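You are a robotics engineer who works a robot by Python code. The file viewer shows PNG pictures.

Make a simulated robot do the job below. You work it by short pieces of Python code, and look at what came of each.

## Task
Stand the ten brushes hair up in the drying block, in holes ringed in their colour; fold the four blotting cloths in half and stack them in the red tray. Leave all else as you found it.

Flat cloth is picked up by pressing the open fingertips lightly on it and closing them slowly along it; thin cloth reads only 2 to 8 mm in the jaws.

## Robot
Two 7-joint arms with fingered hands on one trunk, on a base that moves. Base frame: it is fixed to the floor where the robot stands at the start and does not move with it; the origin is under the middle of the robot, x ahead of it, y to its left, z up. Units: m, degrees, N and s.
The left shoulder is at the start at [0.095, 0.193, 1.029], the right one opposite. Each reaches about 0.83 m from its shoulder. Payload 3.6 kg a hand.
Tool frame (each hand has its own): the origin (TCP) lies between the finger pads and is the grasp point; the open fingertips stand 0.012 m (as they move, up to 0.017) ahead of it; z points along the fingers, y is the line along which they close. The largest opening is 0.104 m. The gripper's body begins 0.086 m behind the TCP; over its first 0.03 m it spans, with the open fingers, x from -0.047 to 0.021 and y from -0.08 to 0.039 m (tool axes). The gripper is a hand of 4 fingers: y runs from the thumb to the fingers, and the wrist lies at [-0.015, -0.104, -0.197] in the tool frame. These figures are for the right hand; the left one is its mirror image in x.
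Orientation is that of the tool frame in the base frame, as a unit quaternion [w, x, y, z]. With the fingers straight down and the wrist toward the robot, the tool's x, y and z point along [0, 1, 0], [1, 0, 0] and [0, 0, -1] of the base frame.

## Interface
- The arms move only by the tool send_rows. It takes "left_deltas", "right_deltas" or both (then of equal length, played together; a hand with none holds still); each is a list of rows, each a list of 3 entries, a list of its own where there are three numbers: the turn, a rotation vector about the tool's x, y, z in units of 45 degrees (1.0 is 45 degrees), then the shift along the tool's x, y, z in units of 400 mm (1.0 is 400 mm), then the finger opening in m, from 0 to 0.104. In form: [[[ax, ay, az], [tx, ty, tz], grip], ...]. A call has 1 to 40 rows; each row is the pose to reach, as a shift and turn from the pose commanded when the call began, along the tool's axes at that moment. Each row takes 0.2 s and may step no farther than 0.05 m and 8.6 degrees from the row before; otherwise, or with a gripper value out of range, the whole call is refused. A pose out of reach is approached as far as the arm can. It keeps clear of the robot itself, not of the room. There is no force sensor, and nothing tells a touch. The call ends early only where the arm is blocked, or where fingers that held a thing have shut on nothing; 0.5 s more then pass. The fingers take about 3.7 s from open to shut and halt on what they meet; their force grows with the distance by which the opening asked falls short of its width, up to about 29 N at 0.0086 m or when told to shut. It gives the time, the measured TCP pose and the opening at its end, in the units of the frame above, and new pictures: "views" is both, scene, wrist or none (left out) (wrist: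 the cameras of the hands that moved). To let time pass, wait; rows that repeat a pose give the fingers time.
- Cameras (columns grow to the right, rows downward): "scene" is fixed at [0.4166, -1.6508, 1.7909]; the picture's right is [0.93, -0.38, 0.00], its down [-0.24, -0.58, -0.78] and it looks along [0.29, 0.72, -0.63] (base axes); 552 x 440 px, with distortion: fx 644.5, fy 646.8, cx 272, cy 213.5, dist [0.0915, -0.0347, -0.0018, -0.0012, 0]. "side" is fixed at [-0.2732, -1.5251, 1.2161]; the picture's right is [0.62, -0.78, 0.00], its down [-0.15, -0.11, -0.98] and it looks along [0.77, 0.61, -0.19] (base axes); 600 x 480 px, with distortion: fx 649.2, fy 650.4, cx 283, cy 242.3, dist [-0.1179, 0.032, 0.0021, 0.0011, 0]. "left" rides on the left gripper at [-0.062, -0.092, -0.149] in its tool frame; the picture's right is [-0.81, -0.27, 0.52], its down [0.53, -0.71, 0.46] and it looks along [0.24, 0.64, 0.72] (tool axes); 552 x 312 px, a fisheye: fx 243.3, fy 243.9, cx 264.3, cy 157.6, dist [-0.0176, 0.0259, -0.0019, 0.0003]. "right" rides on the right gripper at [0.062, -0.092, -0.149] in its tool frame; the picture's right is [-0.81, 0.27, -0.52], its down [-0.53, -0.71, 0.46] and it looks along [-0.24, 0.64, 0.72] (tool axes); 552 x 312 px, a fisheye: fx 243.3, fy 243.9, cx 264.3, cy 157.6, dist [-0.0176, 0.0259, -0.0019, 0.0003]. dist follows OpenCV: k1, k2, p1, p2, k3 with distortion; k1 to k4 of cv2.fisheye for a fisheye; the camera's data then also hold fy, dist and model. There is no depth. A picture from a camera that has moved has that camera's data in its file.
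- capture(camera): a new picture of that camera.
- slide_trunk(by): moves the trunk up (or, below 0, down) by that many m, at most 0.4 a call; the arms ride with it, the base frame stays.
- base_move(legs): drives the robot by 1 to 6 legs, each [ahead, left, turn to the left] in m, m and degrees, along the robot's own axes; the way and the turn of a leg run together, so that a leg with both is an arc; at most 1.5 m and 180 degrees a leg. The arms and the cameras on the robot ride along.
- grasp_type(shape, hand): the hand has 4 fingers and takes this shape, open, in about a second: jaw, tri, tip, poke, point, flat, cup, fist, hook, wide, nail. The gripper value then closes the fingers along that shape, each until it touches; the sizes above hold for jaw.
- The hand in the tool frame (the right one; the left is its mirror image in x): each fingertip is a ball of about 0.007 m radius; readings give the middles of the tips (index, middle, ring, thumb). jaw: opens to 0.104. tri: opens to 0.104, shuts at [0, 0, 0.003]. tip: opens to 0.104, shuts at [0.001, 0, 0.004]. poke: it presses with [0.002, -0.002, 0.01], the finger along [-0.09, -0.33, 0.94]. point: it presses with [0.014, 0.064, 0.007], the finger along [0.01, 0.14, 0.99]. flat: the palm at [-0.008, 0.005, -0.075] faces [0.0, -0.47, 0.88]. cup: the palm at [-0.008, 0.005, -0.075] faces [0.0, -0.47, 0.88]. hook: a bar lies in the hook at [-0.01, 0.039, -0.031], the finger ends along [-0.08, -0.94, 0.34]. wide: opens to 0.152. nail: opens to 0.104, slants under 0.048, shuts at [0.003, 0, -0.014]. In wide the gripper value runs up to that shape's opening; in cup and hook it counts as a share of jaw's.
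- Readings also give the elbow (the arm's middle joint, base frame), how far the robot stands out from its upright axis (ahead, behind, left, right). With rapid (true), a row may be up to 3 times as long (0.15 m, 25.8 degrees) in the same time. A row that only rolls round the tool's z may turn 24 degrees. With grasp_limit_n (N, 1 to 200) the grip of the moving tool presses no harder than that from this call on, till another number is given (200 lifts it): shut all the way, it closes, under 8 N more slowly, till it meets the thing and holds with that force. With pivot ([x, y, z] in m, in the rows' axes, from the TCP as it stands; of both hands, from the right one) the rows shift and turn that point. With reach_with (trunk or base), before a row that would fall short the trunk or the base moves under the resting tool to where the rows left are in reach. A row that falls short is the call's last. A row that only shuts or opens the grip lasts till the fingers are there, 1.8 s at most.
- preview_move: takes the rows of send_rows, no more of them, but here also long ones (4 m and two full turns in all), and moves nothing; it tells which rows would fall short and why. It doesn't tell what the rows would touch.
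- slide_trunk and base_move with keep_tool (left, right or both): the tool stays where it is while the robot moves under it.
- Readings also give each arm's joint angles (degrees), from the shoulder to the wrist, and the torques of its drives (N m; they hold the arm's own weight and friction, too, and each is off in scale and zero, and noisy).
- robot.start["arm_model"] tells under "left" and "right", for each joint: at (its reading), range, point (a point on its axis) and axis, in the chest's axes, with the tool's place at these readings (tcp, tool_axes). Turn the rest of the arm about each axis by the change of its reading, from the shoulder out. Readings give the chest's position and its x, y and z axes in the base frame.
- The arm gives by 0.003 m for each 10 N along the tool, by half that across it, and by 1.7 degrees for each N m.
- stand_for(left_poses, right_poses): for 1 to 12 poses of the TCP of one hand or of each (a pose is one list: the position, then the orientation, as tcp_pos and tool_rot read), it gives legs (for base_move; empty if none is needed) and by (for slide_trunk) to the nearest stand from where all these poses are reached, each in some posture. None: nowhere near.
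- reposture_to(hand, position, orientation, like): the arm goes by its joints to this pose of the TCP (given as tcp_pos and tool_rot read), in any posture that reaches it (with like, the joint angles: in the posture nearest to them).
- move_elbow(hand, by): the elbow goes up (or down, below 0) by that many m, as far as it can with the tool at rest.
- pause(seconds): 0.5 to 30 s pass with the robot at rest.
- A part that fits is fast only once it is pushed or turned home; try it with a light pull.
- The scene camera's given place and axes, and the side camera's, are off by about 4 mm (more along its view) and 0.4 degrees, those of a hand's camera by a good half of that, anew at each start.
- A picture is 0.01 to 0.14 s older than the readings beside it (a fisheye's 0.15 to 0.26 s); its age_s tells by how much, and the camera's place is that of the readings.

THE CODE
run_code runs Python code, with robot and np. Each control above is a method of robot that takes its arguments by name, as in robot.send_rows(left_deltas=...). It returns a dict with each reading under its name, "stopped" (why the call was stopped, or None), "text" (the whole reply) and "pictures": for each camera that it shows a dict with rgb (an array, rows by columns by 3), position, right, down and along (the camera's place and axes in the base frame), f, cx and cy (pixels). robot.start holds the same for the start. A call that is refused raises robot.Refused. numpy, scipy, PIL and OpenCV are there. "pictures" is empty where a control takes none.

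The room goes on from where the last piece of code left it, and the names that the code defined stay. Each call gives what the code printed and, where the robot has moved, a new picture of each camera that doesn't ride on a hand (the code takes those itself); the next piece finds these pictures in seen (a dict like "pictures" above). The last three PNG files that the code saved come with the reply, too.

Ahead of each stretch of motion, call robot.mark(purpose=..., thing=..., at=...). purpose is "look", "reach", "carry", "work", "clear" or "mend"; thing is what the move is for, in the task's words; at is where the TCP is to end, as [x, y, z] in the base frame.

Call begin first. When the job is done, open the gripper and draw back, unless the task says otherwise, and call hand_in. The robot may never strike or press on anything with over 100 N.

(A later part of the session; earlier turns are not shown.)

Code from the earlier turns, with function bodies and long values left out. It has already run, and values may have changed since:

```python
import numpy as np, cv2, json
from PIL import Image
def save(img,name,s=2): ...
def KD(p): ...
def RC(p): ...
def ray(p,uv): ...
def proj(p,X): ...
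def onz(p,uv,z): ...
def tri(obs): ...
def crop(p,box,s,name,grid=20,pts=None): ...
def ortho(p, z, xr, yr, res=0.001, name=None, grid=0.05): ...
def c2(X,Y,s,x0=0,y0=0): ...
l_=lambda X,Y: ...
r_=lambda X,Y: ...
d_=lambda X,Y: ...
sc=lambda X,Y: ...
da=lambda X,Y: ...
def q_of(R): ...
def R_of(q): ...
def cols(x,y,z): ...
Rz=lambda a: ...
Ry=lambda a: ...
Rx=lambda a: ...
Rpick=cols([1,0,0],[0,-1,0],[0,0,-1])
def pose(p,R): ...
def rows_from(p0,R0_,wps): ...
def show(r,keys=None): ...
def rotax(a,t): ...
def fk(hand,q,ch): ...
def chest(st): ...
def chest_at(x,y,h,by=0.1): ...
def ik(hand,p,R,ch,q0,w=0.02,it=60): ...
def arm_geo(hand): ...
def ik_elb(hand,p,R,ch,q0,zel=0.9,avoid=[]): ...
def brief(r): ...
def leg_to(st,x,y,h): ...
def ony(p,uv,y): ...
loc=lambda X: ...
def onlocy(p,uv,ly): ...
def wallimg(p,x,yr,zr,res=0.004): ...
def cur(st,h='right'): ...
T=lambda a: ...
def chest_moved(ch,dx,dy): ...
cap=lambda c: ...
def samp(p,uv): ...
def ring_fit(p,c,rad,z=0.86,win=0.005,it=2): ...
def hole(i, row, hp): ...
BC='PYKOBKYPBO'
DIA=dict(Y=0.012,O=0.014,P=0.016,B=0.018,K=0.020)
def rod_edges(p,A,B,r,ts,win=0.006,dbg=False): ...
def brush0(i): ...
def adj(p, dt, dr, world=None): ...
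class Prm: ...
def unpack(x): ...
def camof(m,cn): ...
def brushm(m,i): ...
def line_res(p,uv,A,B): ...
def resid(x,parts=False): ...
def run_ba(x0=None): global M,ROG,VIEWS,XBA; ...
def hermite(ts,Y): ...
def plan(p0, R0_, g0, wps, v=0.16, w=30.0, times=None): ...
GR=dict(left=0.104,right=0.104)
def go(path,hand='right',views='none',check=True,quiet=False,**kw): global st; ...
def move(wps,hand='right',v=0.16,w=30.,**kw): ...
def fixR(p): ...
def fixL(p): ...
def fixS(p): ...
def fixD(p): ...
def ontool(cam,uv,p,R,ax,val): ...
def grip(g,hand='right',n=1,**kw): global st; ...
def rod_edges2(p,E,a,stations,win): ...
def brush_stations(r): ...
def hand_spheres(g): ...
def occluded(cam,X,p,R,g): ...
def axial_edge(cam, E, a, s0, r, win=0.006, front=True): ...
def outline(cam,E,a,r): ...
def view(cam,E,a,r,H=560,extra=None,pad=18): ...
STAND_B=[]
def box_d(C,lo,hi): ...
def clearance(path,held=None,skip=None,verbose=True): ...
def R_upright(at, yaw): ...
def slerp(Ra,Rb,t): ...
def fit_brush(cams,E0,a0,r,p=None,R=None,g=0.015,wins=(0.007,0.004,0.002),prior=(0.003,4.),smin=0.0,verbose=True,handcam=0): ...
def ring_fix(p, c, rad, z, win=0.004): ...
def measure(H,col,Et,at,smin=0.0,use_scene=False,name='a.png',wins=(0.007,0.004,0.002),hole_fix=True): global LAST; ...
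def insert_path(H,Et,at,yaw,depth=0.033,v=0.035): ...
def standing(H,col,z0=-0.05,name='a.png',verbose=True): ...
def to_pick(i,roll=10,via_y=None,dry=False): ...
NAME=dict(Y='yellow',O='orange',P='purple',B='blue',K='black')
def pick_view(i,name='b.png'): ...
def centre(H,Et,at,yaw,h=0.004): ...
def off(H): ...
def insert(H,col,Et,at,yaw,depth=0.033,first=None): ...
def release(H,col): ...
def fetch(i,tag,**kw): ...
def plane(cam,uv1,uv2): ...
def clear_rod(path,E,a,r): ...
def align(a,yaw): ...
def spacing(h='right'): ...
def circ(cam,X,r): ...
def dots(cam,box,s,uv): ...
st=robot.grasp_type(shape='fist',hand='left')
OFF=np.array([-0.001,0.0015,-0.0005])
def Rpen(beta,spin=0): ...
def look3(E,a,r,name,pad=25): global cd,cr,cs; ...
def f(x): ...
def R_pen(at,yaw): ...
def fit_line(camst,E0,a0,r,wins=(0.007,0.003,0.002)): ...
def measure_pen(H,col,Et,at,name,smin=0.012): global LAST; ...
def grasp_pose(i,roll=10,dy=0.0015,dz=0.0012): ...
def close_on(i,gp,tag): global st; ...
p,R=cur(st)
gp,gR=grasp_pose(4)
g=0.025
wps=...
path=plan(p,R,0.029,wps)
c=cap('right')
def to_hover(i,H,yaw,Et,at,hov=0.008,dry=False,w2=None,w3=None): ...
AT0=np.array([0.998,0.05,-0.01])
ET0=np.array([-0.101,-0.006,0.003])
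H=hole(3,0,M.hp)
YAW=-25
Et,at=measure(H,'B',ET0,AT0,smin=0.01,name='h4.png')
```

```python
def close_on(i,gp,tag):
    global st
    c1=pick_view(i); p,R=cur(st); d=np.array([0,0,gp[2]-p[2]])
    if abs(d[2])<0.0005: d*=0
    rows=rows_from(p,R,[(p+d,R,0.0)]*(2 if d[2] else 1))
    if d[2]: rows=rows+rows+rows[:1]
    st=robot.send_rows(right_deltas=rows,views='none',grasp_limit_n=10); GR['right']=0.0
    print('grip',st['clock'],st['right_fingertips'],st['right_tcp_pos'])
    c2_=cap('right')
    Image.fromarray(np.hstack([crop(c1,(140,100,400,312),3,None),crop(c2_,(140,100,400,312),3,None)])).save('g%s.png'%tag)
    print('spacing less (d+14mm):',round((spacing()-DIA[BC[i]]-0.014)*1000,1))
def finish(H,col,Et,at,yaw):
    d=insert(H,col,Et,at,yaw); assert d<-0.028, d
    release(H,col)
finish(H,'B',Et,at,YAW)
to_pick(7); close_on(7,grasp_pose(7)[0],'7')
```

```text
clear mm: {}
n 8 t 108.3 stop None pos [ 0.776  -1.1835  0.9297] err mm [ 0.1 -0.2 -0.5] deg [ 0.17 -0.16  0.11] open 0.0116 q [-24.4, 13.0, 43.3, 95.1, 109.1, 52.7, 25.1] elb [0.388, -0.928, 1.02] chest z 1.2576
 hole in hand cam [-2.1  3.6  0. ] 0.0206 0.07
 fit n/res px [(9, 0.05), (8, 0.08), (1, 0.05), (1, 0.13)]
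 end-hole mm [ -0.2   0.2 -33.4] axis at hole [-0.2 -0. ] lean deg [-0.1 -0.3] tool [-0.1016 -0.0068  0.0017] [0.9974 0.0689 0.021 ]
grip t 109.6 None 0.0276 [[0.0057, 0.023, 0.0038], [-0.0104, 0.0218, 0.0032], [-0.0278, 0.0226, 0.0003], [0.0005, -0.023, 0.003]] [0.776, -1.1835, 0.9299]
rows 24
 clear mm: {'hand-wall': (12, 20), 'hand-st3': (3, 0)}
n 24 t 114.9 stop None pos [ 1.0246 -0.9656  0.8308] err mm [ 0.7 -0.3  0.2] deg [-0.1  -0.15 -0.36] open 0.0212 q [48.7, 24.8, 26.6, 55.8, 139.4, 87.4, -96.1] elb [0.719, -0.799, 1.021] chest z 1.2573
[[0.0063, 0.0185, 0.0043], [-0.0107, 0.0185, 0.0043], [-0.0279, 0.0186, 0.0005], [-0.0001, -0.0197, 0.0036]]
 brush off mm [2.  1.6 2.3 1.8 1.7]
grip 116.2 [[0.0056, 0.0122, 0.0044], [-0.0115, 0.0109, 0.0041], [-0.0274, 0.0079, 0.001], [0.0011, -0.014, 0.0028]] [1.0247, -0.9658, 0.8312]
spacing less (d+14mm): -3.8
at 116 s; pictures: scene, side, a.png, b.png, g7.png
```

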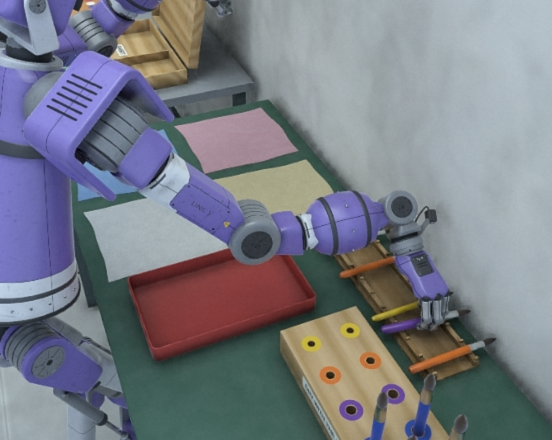

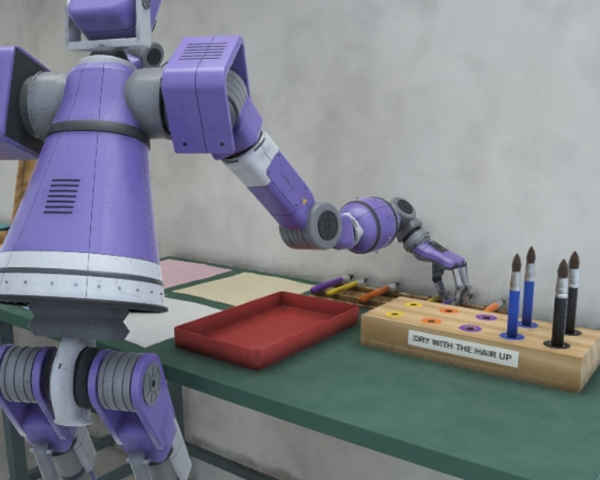

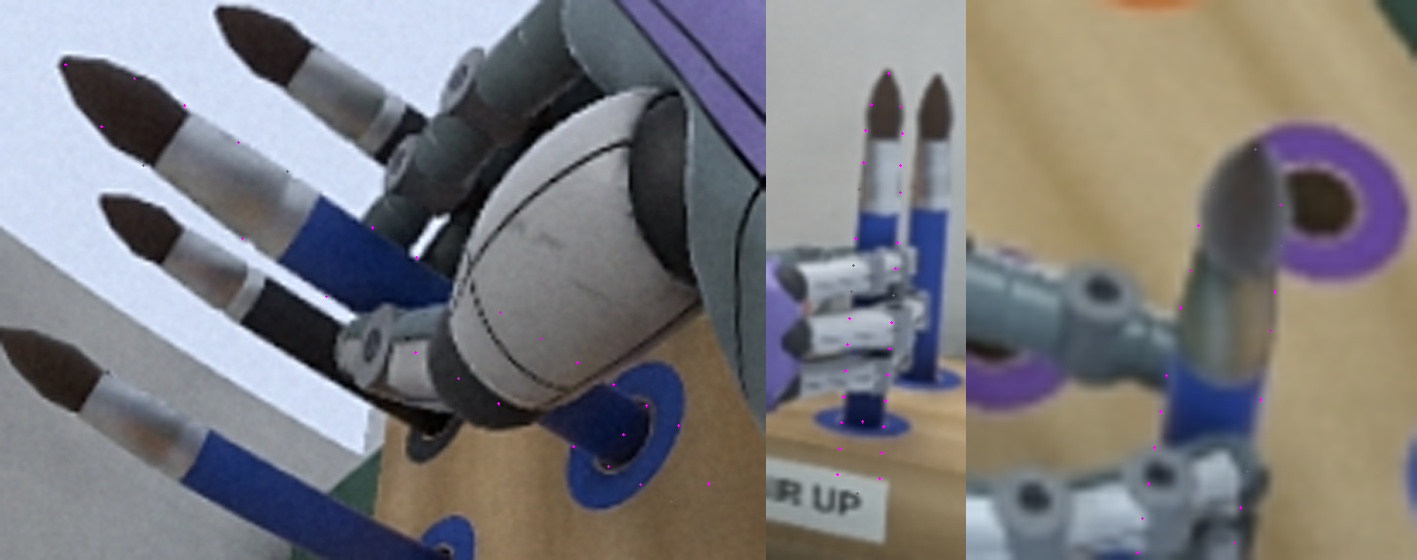

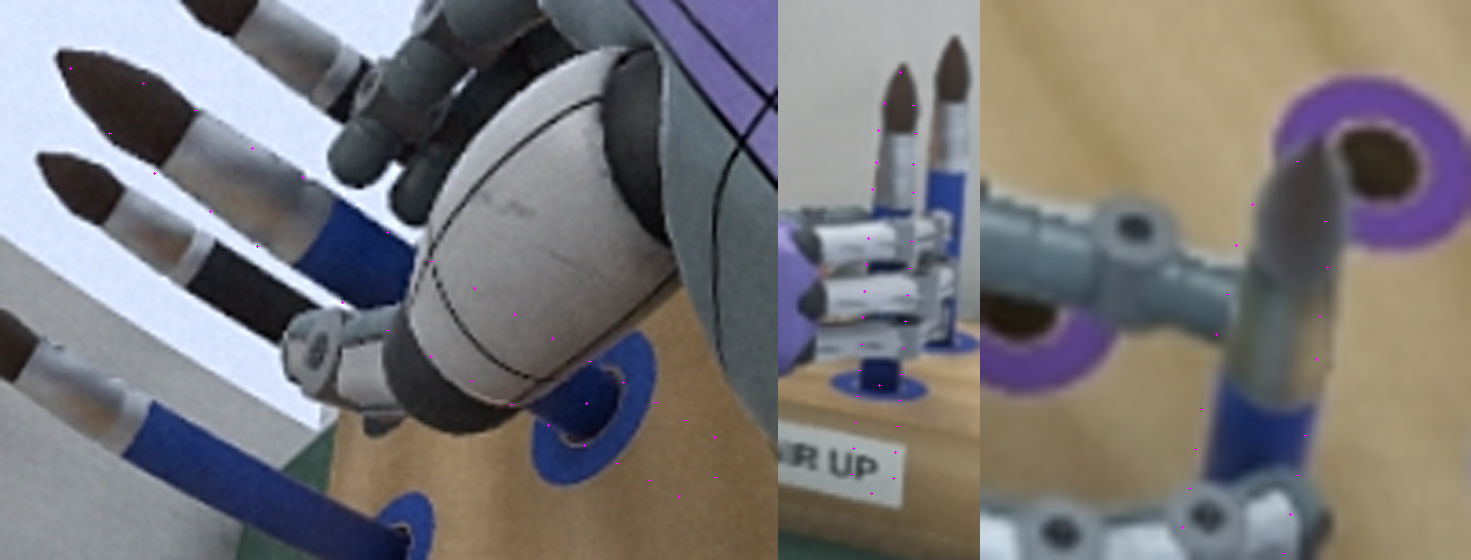

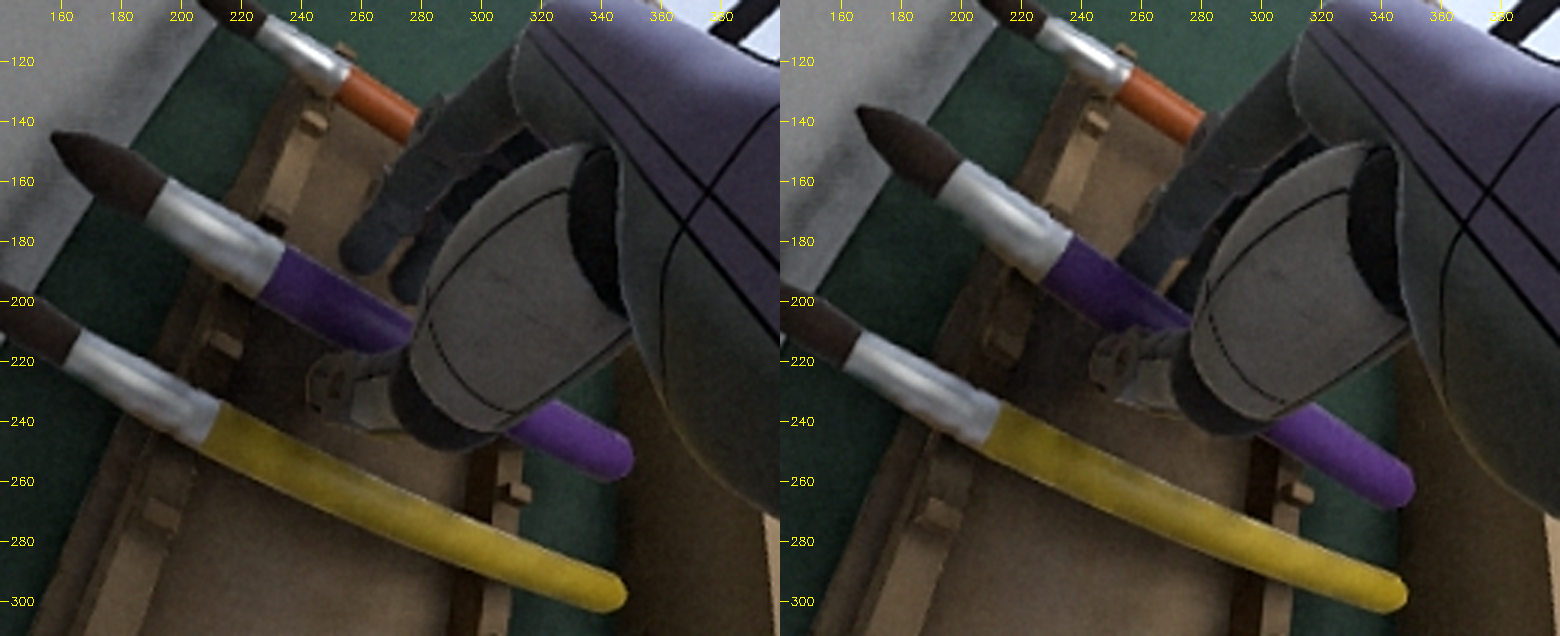

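```python
AT0=np.array([0.997,0.075,0.005]); ET0=np.array([-0.101,-0.0085,0.002])
H=hole(2,1,M.hp); YAW=-14
to_hover(7,H,YAW,ET0,AT0)
Et,at=measure(H,'P',ET0,AT0,smin=0.01,name='h7.png')
```

```text
rows 21
 clear mm: {'hand-wall': (11, 0), 'brush-block': (14, 3)}
n 21 t 120.8 stop None pos [ 0.8557 -1.1082  0.97  ] err mm [ 0.9 -1.  -0.7] deg [ 0.09 -0.01 -0.13] open 0.0076 q [5.7, -4.5, 66.8, 105.8, 112.6, 15.8, -16.0] elb [0.457, -0.788, 0.944] chest z 1.2577
[[0.0065, 0.0105, 0.0041], [-0.0115, 0.0109, 0.0041], [-0.027, 0.0089, 0.0001], [0.0005, -0.0152, 0.0031]]
 hole in hand cam [-2.2  2.9  0. ] 0.0197 0.11
 fit n/res px [(16, 0.15), (14, 0.07), (1, 0.01), (1, 0.03)]
 end-hole mm [ 4.3 -0.2  7.3] axis at hole [ 4.5 -0.1] lean deg [-1.5 -0.6] tool [-0.101  -0.0088  0.0064] [ 0.9958  0.0898 -0.0183]
at 121 s; pictures: scene, side, h7.png
```

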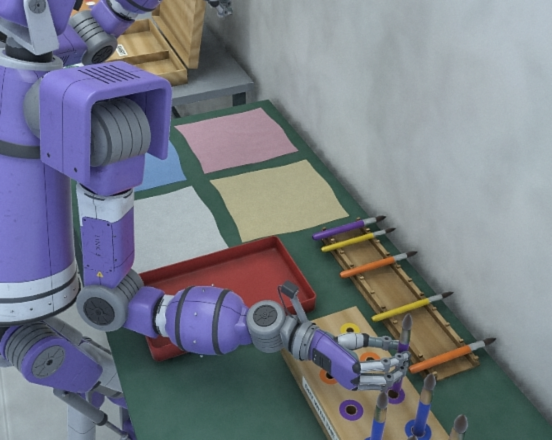

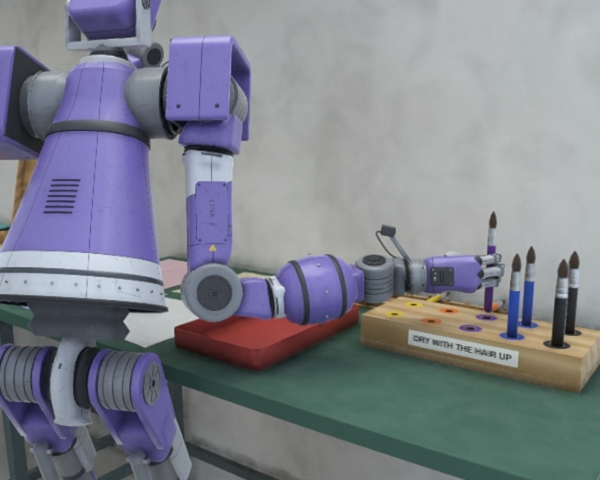

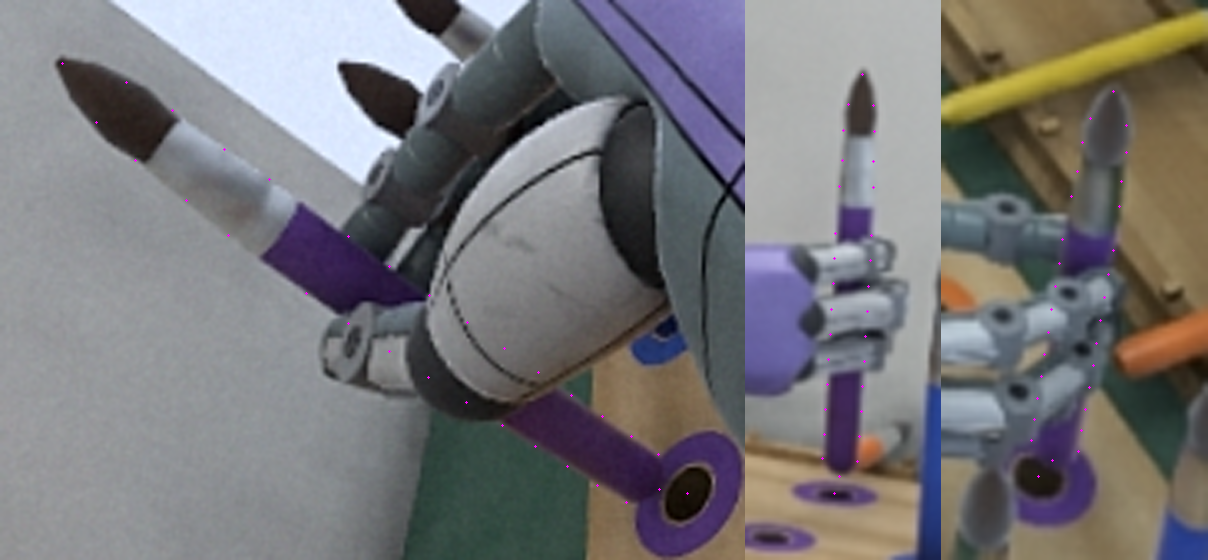

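```python
finish(H,'P',Et,at,YAW)
to_pick(0,roll=0); close_on(0,grasp_pose(0)[0],'0')
```

```text
clear mm: {'hand-block': (12, 7), 'hand-st3': (29, 2)}
n 8 t 122.9 stop None pos [ 0.8538 -1.1075  0.9304] err mm [-0.3 -0.5  0.6] deg [-0.02  0.13  0.28] open 0.0076 q [-2.1, -0.3, 57.4, 98.7, 94.9, 24.4, 8.4] elb [0.435, -0.824, 0.955] chest z 1.2577
 hole in hand cam [-1.8  2.   0. ] 0.0198 0.13
 fit n/res px [(9, 0.06), (9, 0.11), (1, 0.01), (1, 0.02)]
 end-hole mm [ -0.8  -0.2 -32.5] axis at hole [-0.5 -0.2] lean deg [ 0.4 -0.1] tool [-0.1011 -0.0091  0.0061] [ 0.9958  0.0908 -0.0133]
grip t 124.2 None 0.0256 [[0.0056, 0.0207, 0.0041], [-0.0109, 0.021, 0.0034], [-0.0281, 0.0227, -0.0005], [0.0, -0.0218, 0.0031]] [0.8538, -1.1074, 0.9304]
rows 26
 clear mm: {'hand-block': (16, 0), 'hand-wall': (16, 22), 'hand-st3': (22, 1), 'hand-st4': (4, 0)}
n 26 t 129.9 stop None pos [ 1.0179 -0.6562  0.8296] err mm [-1.1  0.3 -1. ] deg [-0.23  0.11 -0.03] open 0.0224 q [65.0, 1.9, 13.5, 45.5, 135.8, 101.0, -76.2] elb [0.729, -0.649, 1.053] chest z 1.2574
[[0.0054, 0.0191, 0.0038], [-0.0105, 0.0192, 0.0037], [-0.0282, 0.0186, 0.0008], [0.0002, -0.0185, 0.0037]]
 brush off mm [1.  1.  0.8 0.9 0.8]
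grip 131.3 [[0.0063, 0.013, 0.0044], [-0.0098, 0.0115, 0.0038], [-0.0267, 0.0099, 0.0], [0.0007, -0.0137, 0.0028]] [1.0181, -0.6561, 0.8308]
spacing less (d+14mm): -3.3
at 131 s; pictures: scene, side, a.png, b.png, g0.png
```

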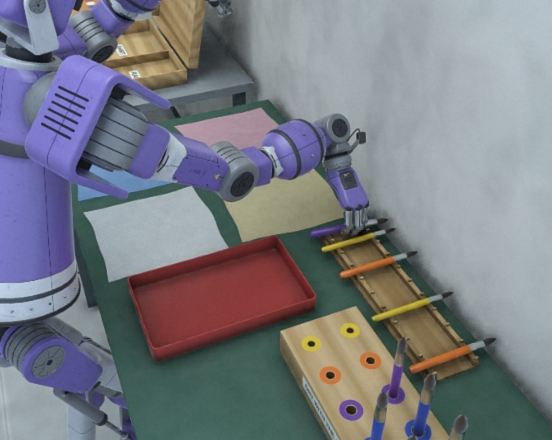

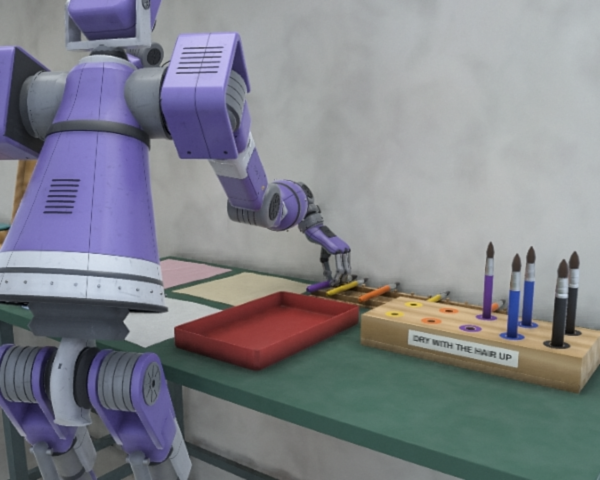

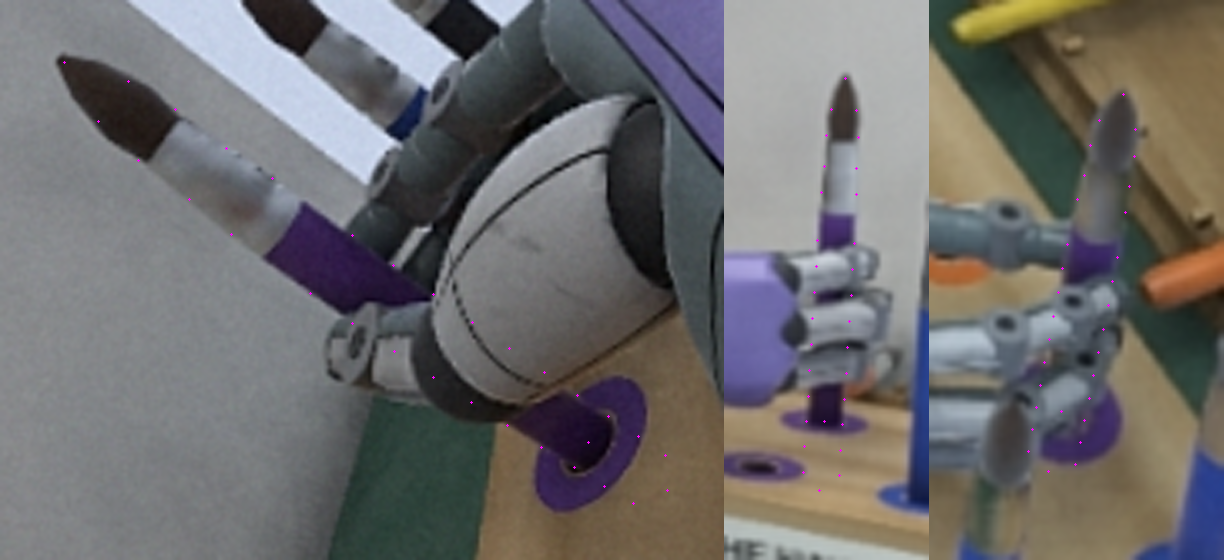

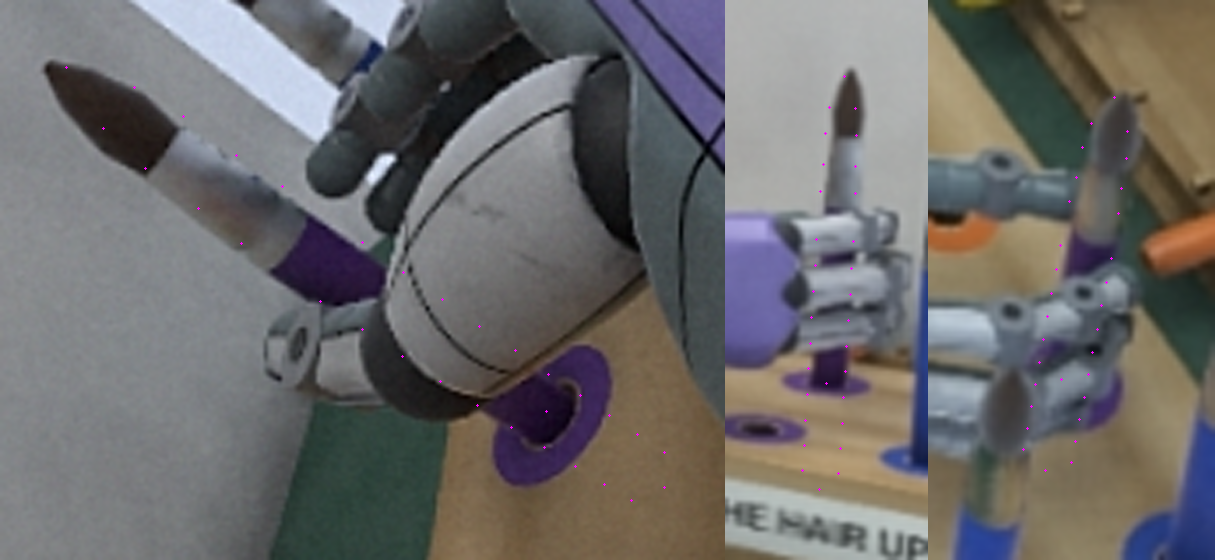

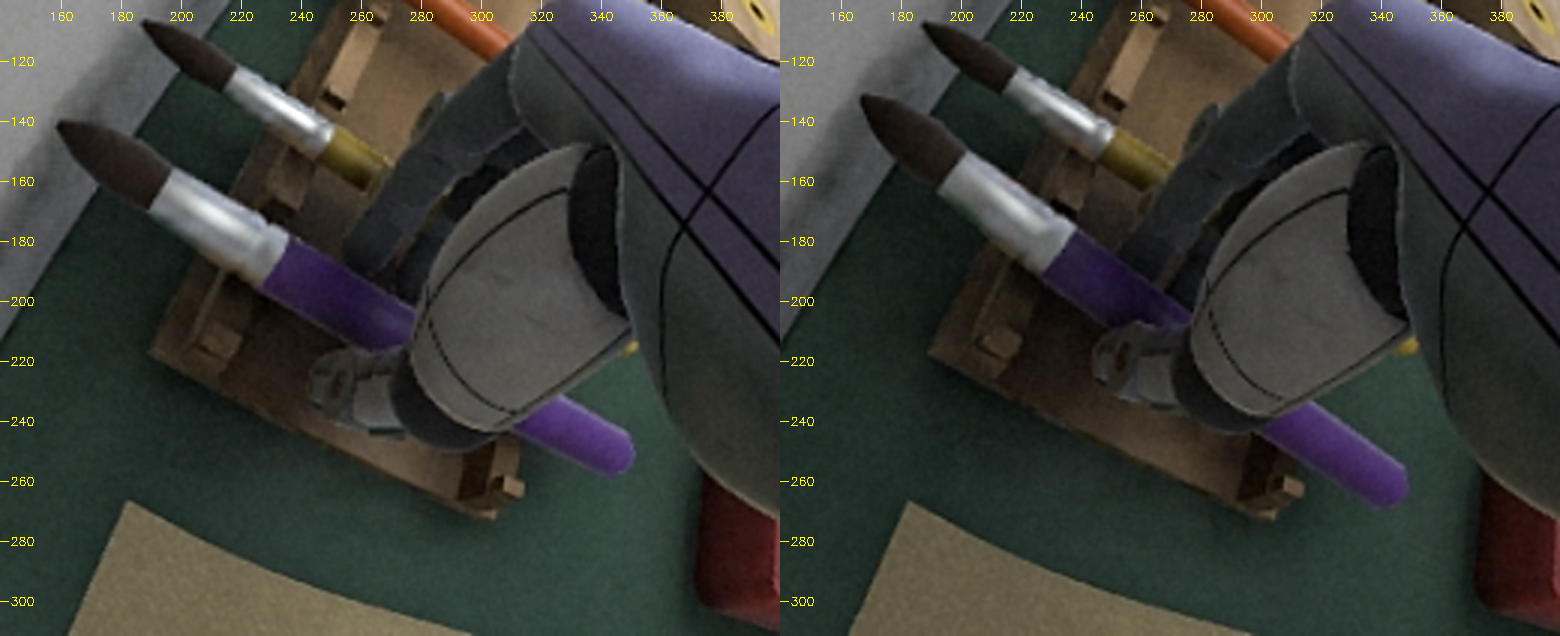

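```python
AT0=np.array([0.996,0.088,-0.012]); ET0=np.array([-0.101,-0.0085,0.004])
H=hole(2,0,M.hp); YAW=-27
to_hover(0,H,YAW,ET0,AT0)
Et,at=measure(H,'P',ET0,AT0,smin=0.01,name='h0.png')
```

```text
rows 23
 clear mm: {'hand-wall': (17, 0), 'brush-block': (24, 20)}
n 23 t 136.4 stop None pos [ 0.7754 -1.108   0.9686] err mm [ 0.5 -1.2 -2.1] deg [ 0.19 -0.11  0.12] open 0.01 q [-29.4, 12.6, 34.8, 114.5, 116.7, 69.4, 10.4] elb [0.37, -0.932, 1.035] chest z 1.2575
[[0.0063, 0.013, 0.0044], [-0.0105, 0.0119, 0.0048], [-0.0282, 0.0096, 0.0003], [-0.0003, -0.0145, 0.0037]]
 hole in hand cam [-1.9  2.2  0. ] 0.0197 0.1
 fit n/res px [(16, 0.05), (15, 0.06), (1, 0.08), (1, 0.21)]
 end-hole mm [2.3 0.2 6.5] axis at hole [2.4 0.3] lean deg [-0.7 -0.6] tool [-0.1003 -0.0092  0.0066] [ 0.9949  0.0996 -0.0185]
at 136 s; pictures: scene, side, h0.png
```

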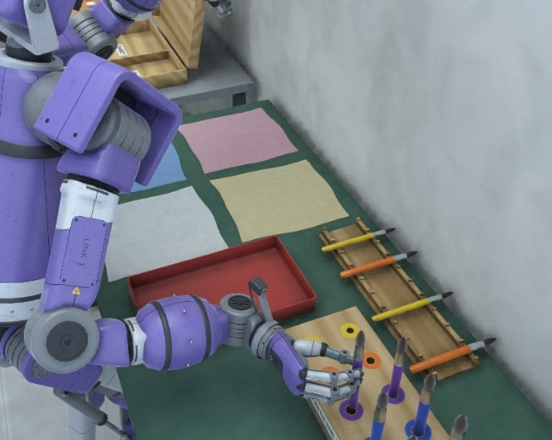

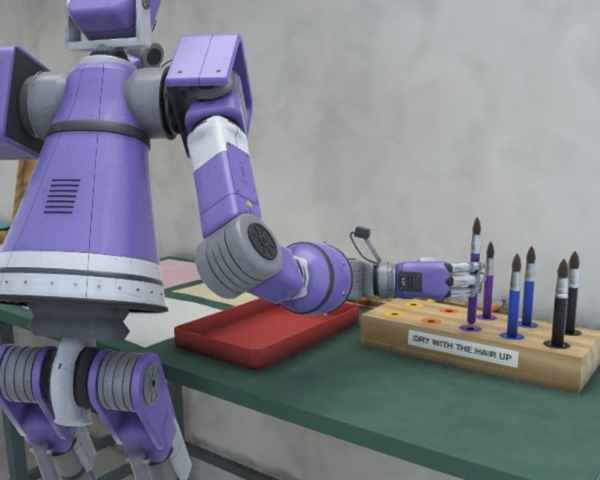

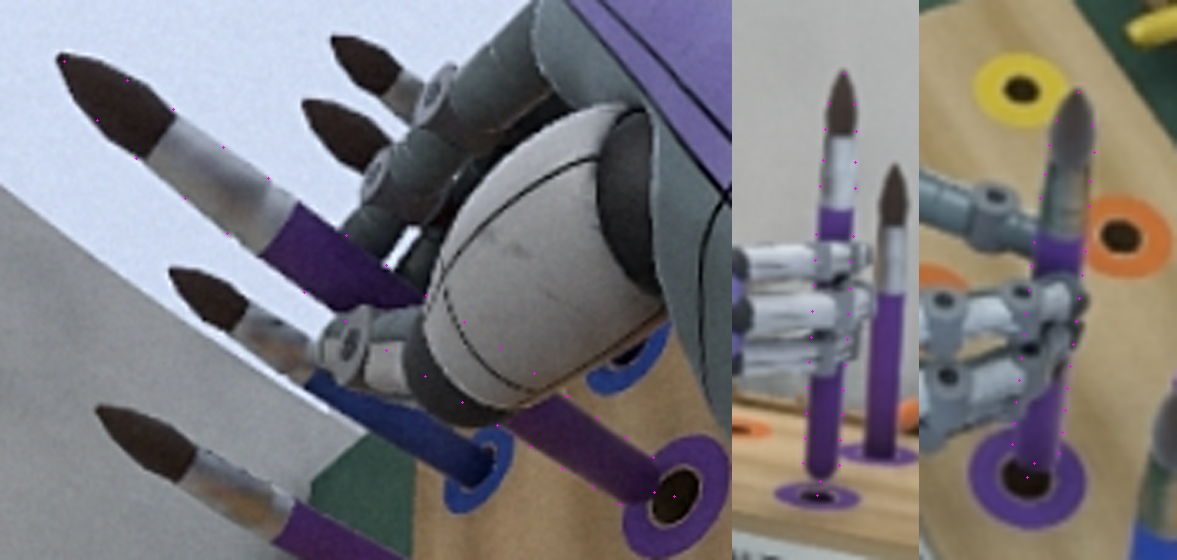

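```python
finish(H,'P',Et,at,YAW)
cs=fixS(cap('scene')); offs={}
for i in (9,3,6,1):
    A,B,r=brushm(M,i); o=rod_edges(cs,A,B,r,[0.25,0.4,0.55,0.7,0.85],win=0.005); offs[i]=np.array([1000*k[1] for k in o]); print(i,np.round(offs[i],1))
if abs(np.median(offs[9]))<1.2:
    to_pick(9); close_on(9,grasp_pose(9)[0],'9')
```

```text
clear mm: {}
n 7 t 138.1 stop None pos [ 0.7746 -1.1069  0.9292] err mm [0.2 0.2 0. ] deg [0.14 0.04 0.09] open 0.0096 q [-26.2, 12.1, 31.8, 106.5, 111.6, 68.5, 15.6] elb [0.379, -0.923, 1.022] chest z 1.2575
 hole in hand cam [-2.8  4.6  0. ] 0.0195 0.11
 fit n/res px [(9, 0.03), (9, 0.25), (1, 0.06), (1, 0.15)]
 end-hole mm [ -0.9   1.2 -32.6] axis at hole [-0.6  0.9] lean deg [ 0.6 -0.4] tool [-0.0999 -0.0094  0.0053] [ 0.995   0.0998 -0.0077]
grip t 139.5 None 0.0256 [[0.0057, 0.0211, 0.004], [-0.0109, 0.0218, 0.0042], [-0.0274, 0.0209, 0.0005], [-0.0003, -0.0221, 0.0039]] [0.7746, -1.1069, 0.9295]
9 [-0.3  0.2  0.   0.2  0.4]
3 [-0.1  1.   0.7  0.1 -0.3]
6 [-0.1  0.2 -0.1 -0.1  0.2]
1 [-0.3 -0.2  0.1 -0.5 -0.3]
rows 25
 clear mm: {'hand-wall': (9, 21), 'hand-st5': (4, 0)}
n 25 t 145.0 stop None pos [ 1.0253 -1.0544  0.8296] err mm [ 0.  -0.5  0. ] deg [-0.33  0.05 -0.25] open 0.0192 q [51.0, 32.5, 34.0, 43.7, 138.5, 76.3, -99.5] elb [0.734, -0.836, 1.046] chest z 1.2572
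[[0.0063, 0.0172, 0.0035], [-0.0108, 0.0182, 0.0034], [-0.0275, 0.0183, 0.0], [0.0005, -0.0193, 0.0033]]
 brush off mm [2.4 2.4 3.3 3.4 3.5]
grip 146.3 [[0.0057, 0.0119, 0.0044], [-0.0108, 0.0113, 0.0028], [-0.0267, 0.0102, 0.0009], [0.0012, -0.0117, 0.0036]] [1.0254, -1.0544, 0.8296]
spacing less (d+14mm): -4.4
at 146 s; pictures: scene, side, a.png, b.png, g9.png
```

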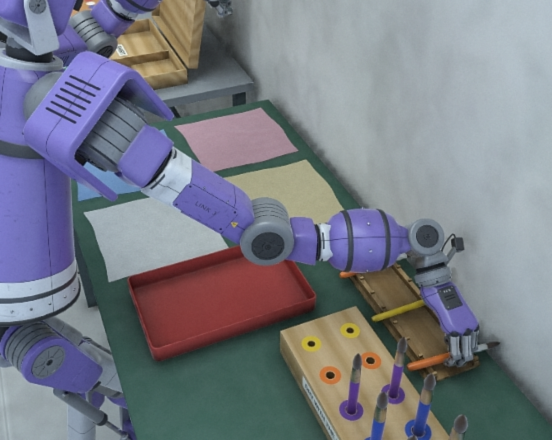

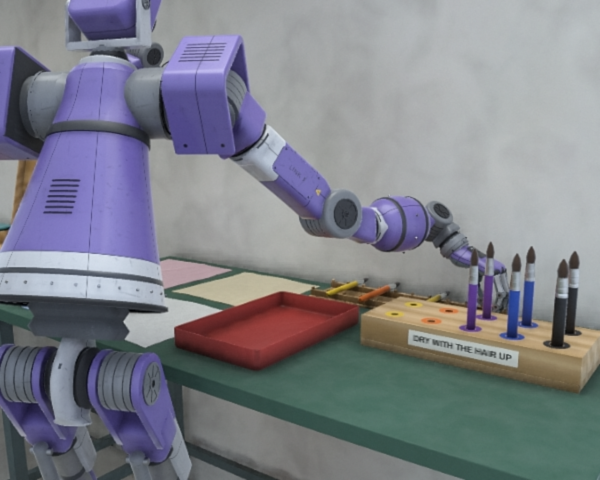

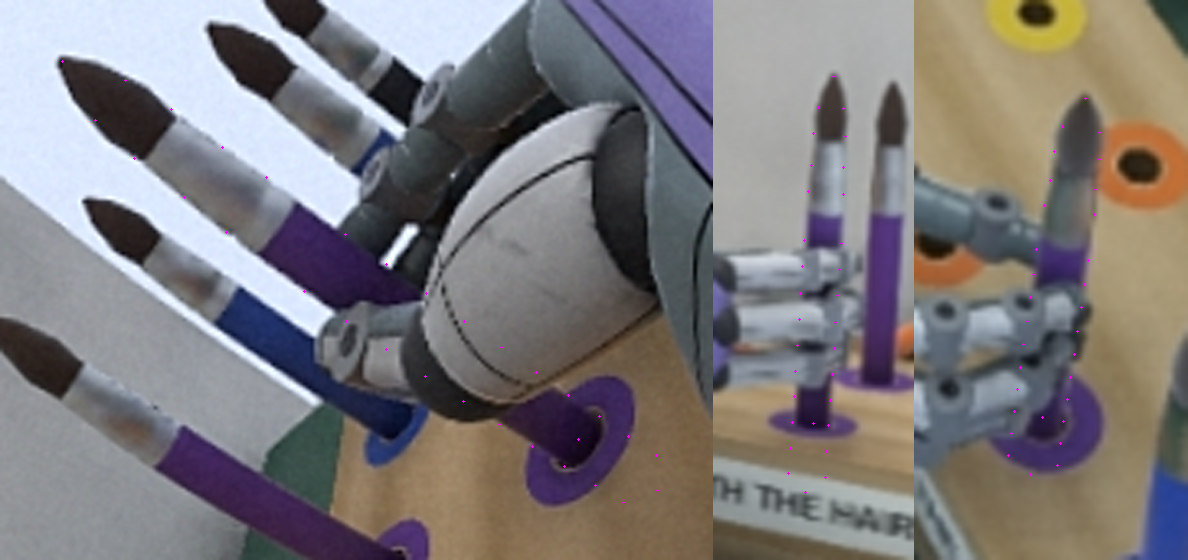

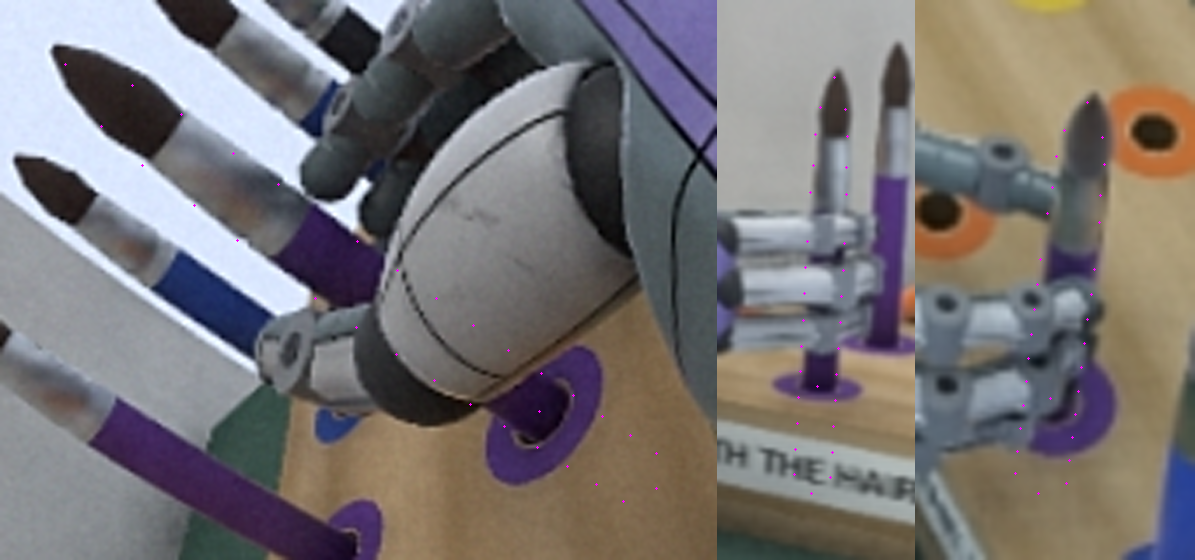

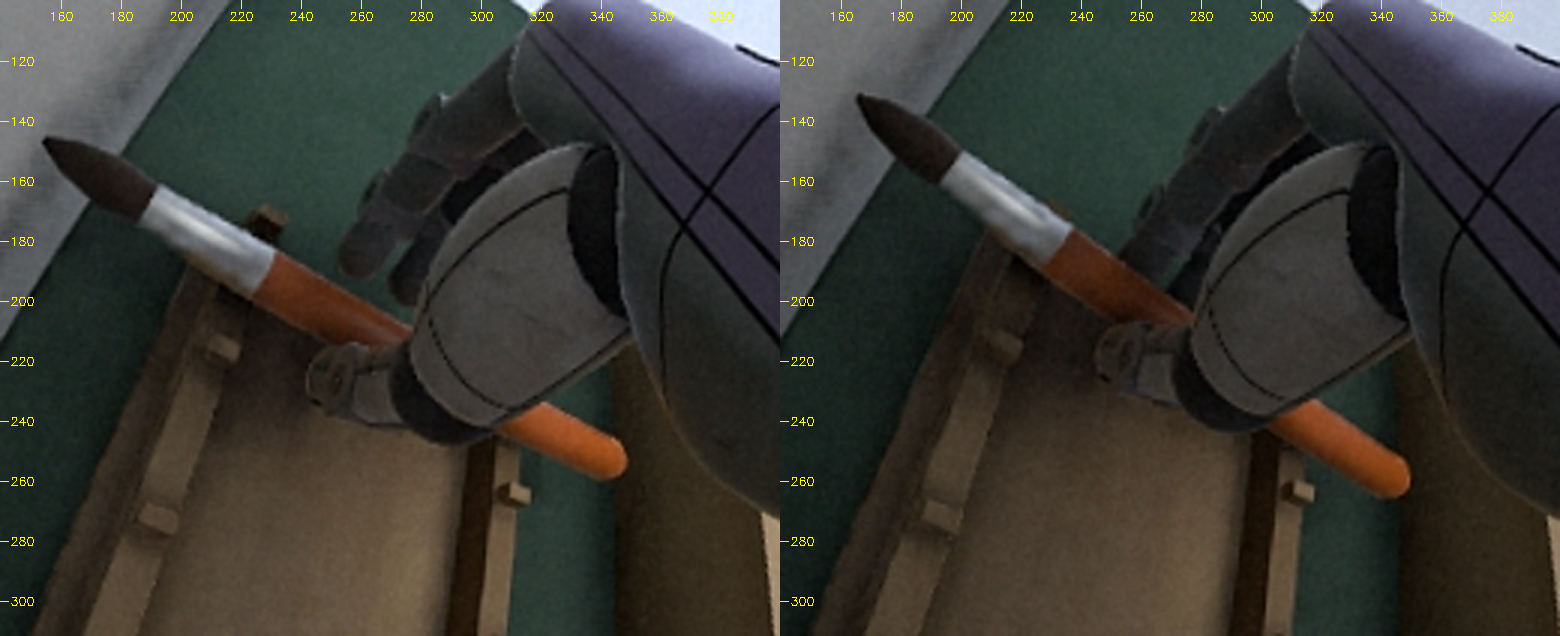

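```python
AT0=np.array([0.996,0.09,-0.012]); ET0=np.array([-0.1003,-0.0085,0.005])
H=hole(1,1,M.hp); YAW=-22
to_hover(9,H,YAW,ET0,AT0,w2=np.array([0.995,-1.04,0.94]),w3=np.array([0.89,-1.018,0.997]))
Et,at=measure(H,'O',ET0,AT0,smin=0.01,name='h9.png')
```

```text
rows 21
 clear mm: {'hand-wall': (9, 0), 'brush-block': (16, 3)}
n 21 t 150.9 stop None pos [ 0.8528 -1.0309  0.9703] err mm [ 0.1 -1.   0.2] deg [-0.12 -0.17  0.28] open 0.009 q [-10.1, 5.2, 34.3, 113.7, 107.5, 59.9, -4.0] elb [0.419, -0.859, 0.97] chest z 1.2578
[[0.0057, 0.0119, 0.0044], [-0.0109, 0.0123, 0.0043], [-0.028, 0.01, -0.0002], [-0.0005, -0.013, 0.0027]]
 hole in hand cam [-1.7  1.3  0. ] 0.0188 0.09
 fit n/res px [(16, 0.12), (16, 0.11), (1, 0.05), (1, 0.1)]
 end-hole mm [-3.1 -3.3  9. ] axis at hole [-3.4 -3.6] lean deg [1.3 1.9] tool [-0.1    -0.0041  0.0039] [0.9987 0.0512 0.0004]
at 151 s; pictures: scene, side, h9.png
```

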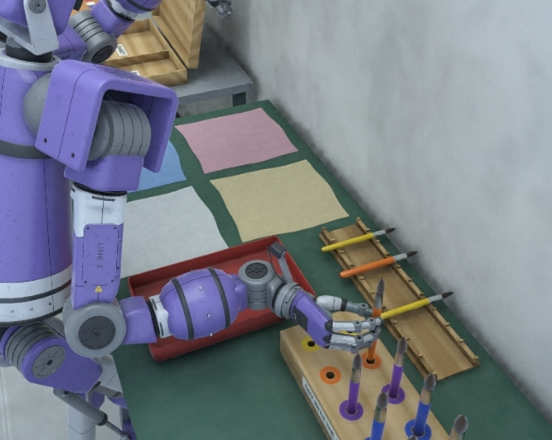

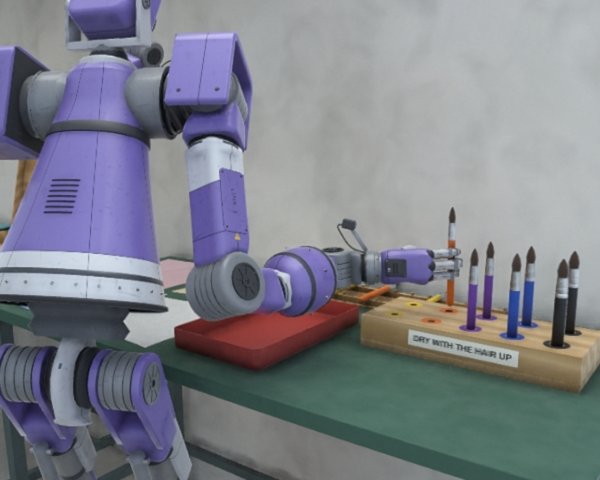

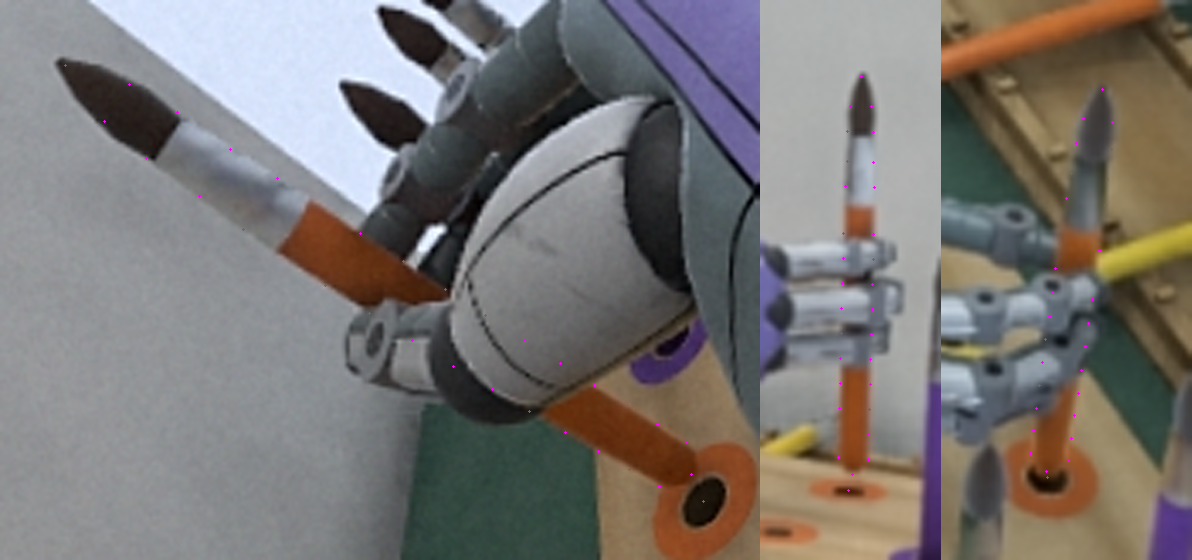

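```python
finish(H,'O',Et,at,YAW)
to_pick(3,roll=4); close_on(3,grasp_pose(3)[0],'3')
```

```text
clear mm: {'hand-block': (10, 7), 'hand-tray': (13, 7)}
n 8 t 152.9 stop None pos [ 0.8533 -1.0306  0.9279] err mm [-0.4  0.3 -0.5] deg [ 0.05  0.02 -0.27] open 0.0096 q [-12.7, 13.2, 25.3, 105.5, 108.6, 69.5, 8.6] elb [0.432, -0.895, 0.981] chest z 1.2567
 hole in hand cam [-1.8  2.   0. ] 0.0188 0.17
 fit n/res px [(9, 0.04), (9, 0.02), (1, 0.03), (1, 0.09)]
 end-hole mm [ -1.4   0.5 -33.5] axis at hole [-1.2  0.4] lean deg [ 0.4 -0.2] tool [-0.1    -0.0039  0.003 ] [0.9987 0.0512 0.0072]
grip t 154.6 None 0.024 [[0.0058, 0.0203, 0.0034], [-0.0104, 0.0206, 0.0038], [-0.0283, 0.0201, 0.0002], [0.0004, -0.0211, 0.003]] [0.8533, -1.0308, 0.928]
rows 24
 clear mm: {'hand-block': (12, 0), 'hand-tray': (14, 0), 'hand-wall': (14, 20), 'hand-st6': (5, 0)}
n 24 t 159.8 stop None pos [ 1.0205 -0.7883  0.8291] err mm [-0.6  0.4 -0.5] deg [-0.13  0.05  0.1 ] open 0.0208 q [54.6, 11.0, 17.9, 59.6, 137.0, 99.4, -88.5] elb [0.717, -0.715, 1.017] chest z 1.2568
[[0.0061, 0.0193, 0.0039], [-0.011, 0.0186, 0.0038], [-0.028, 0.0185, -0.0002], [-0.0001, -0.0183, 0.0032]]
 brush off mm [0.7 0.8 0.7 0.8 0.7]
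grip 161.0 [[0.0061, 0.012, 0.0036], [-0.0105, 0.0108, 0.0044], [-0.0281, 0.0095, -0.0005], [0.0013, -0.0137, 0.003]] [1.0204, -0.7881, 0.8294]
spacing less (d+14mm): -2.3
at 161 s; pictures: scene, side, a.png, b.png, g3.png
```

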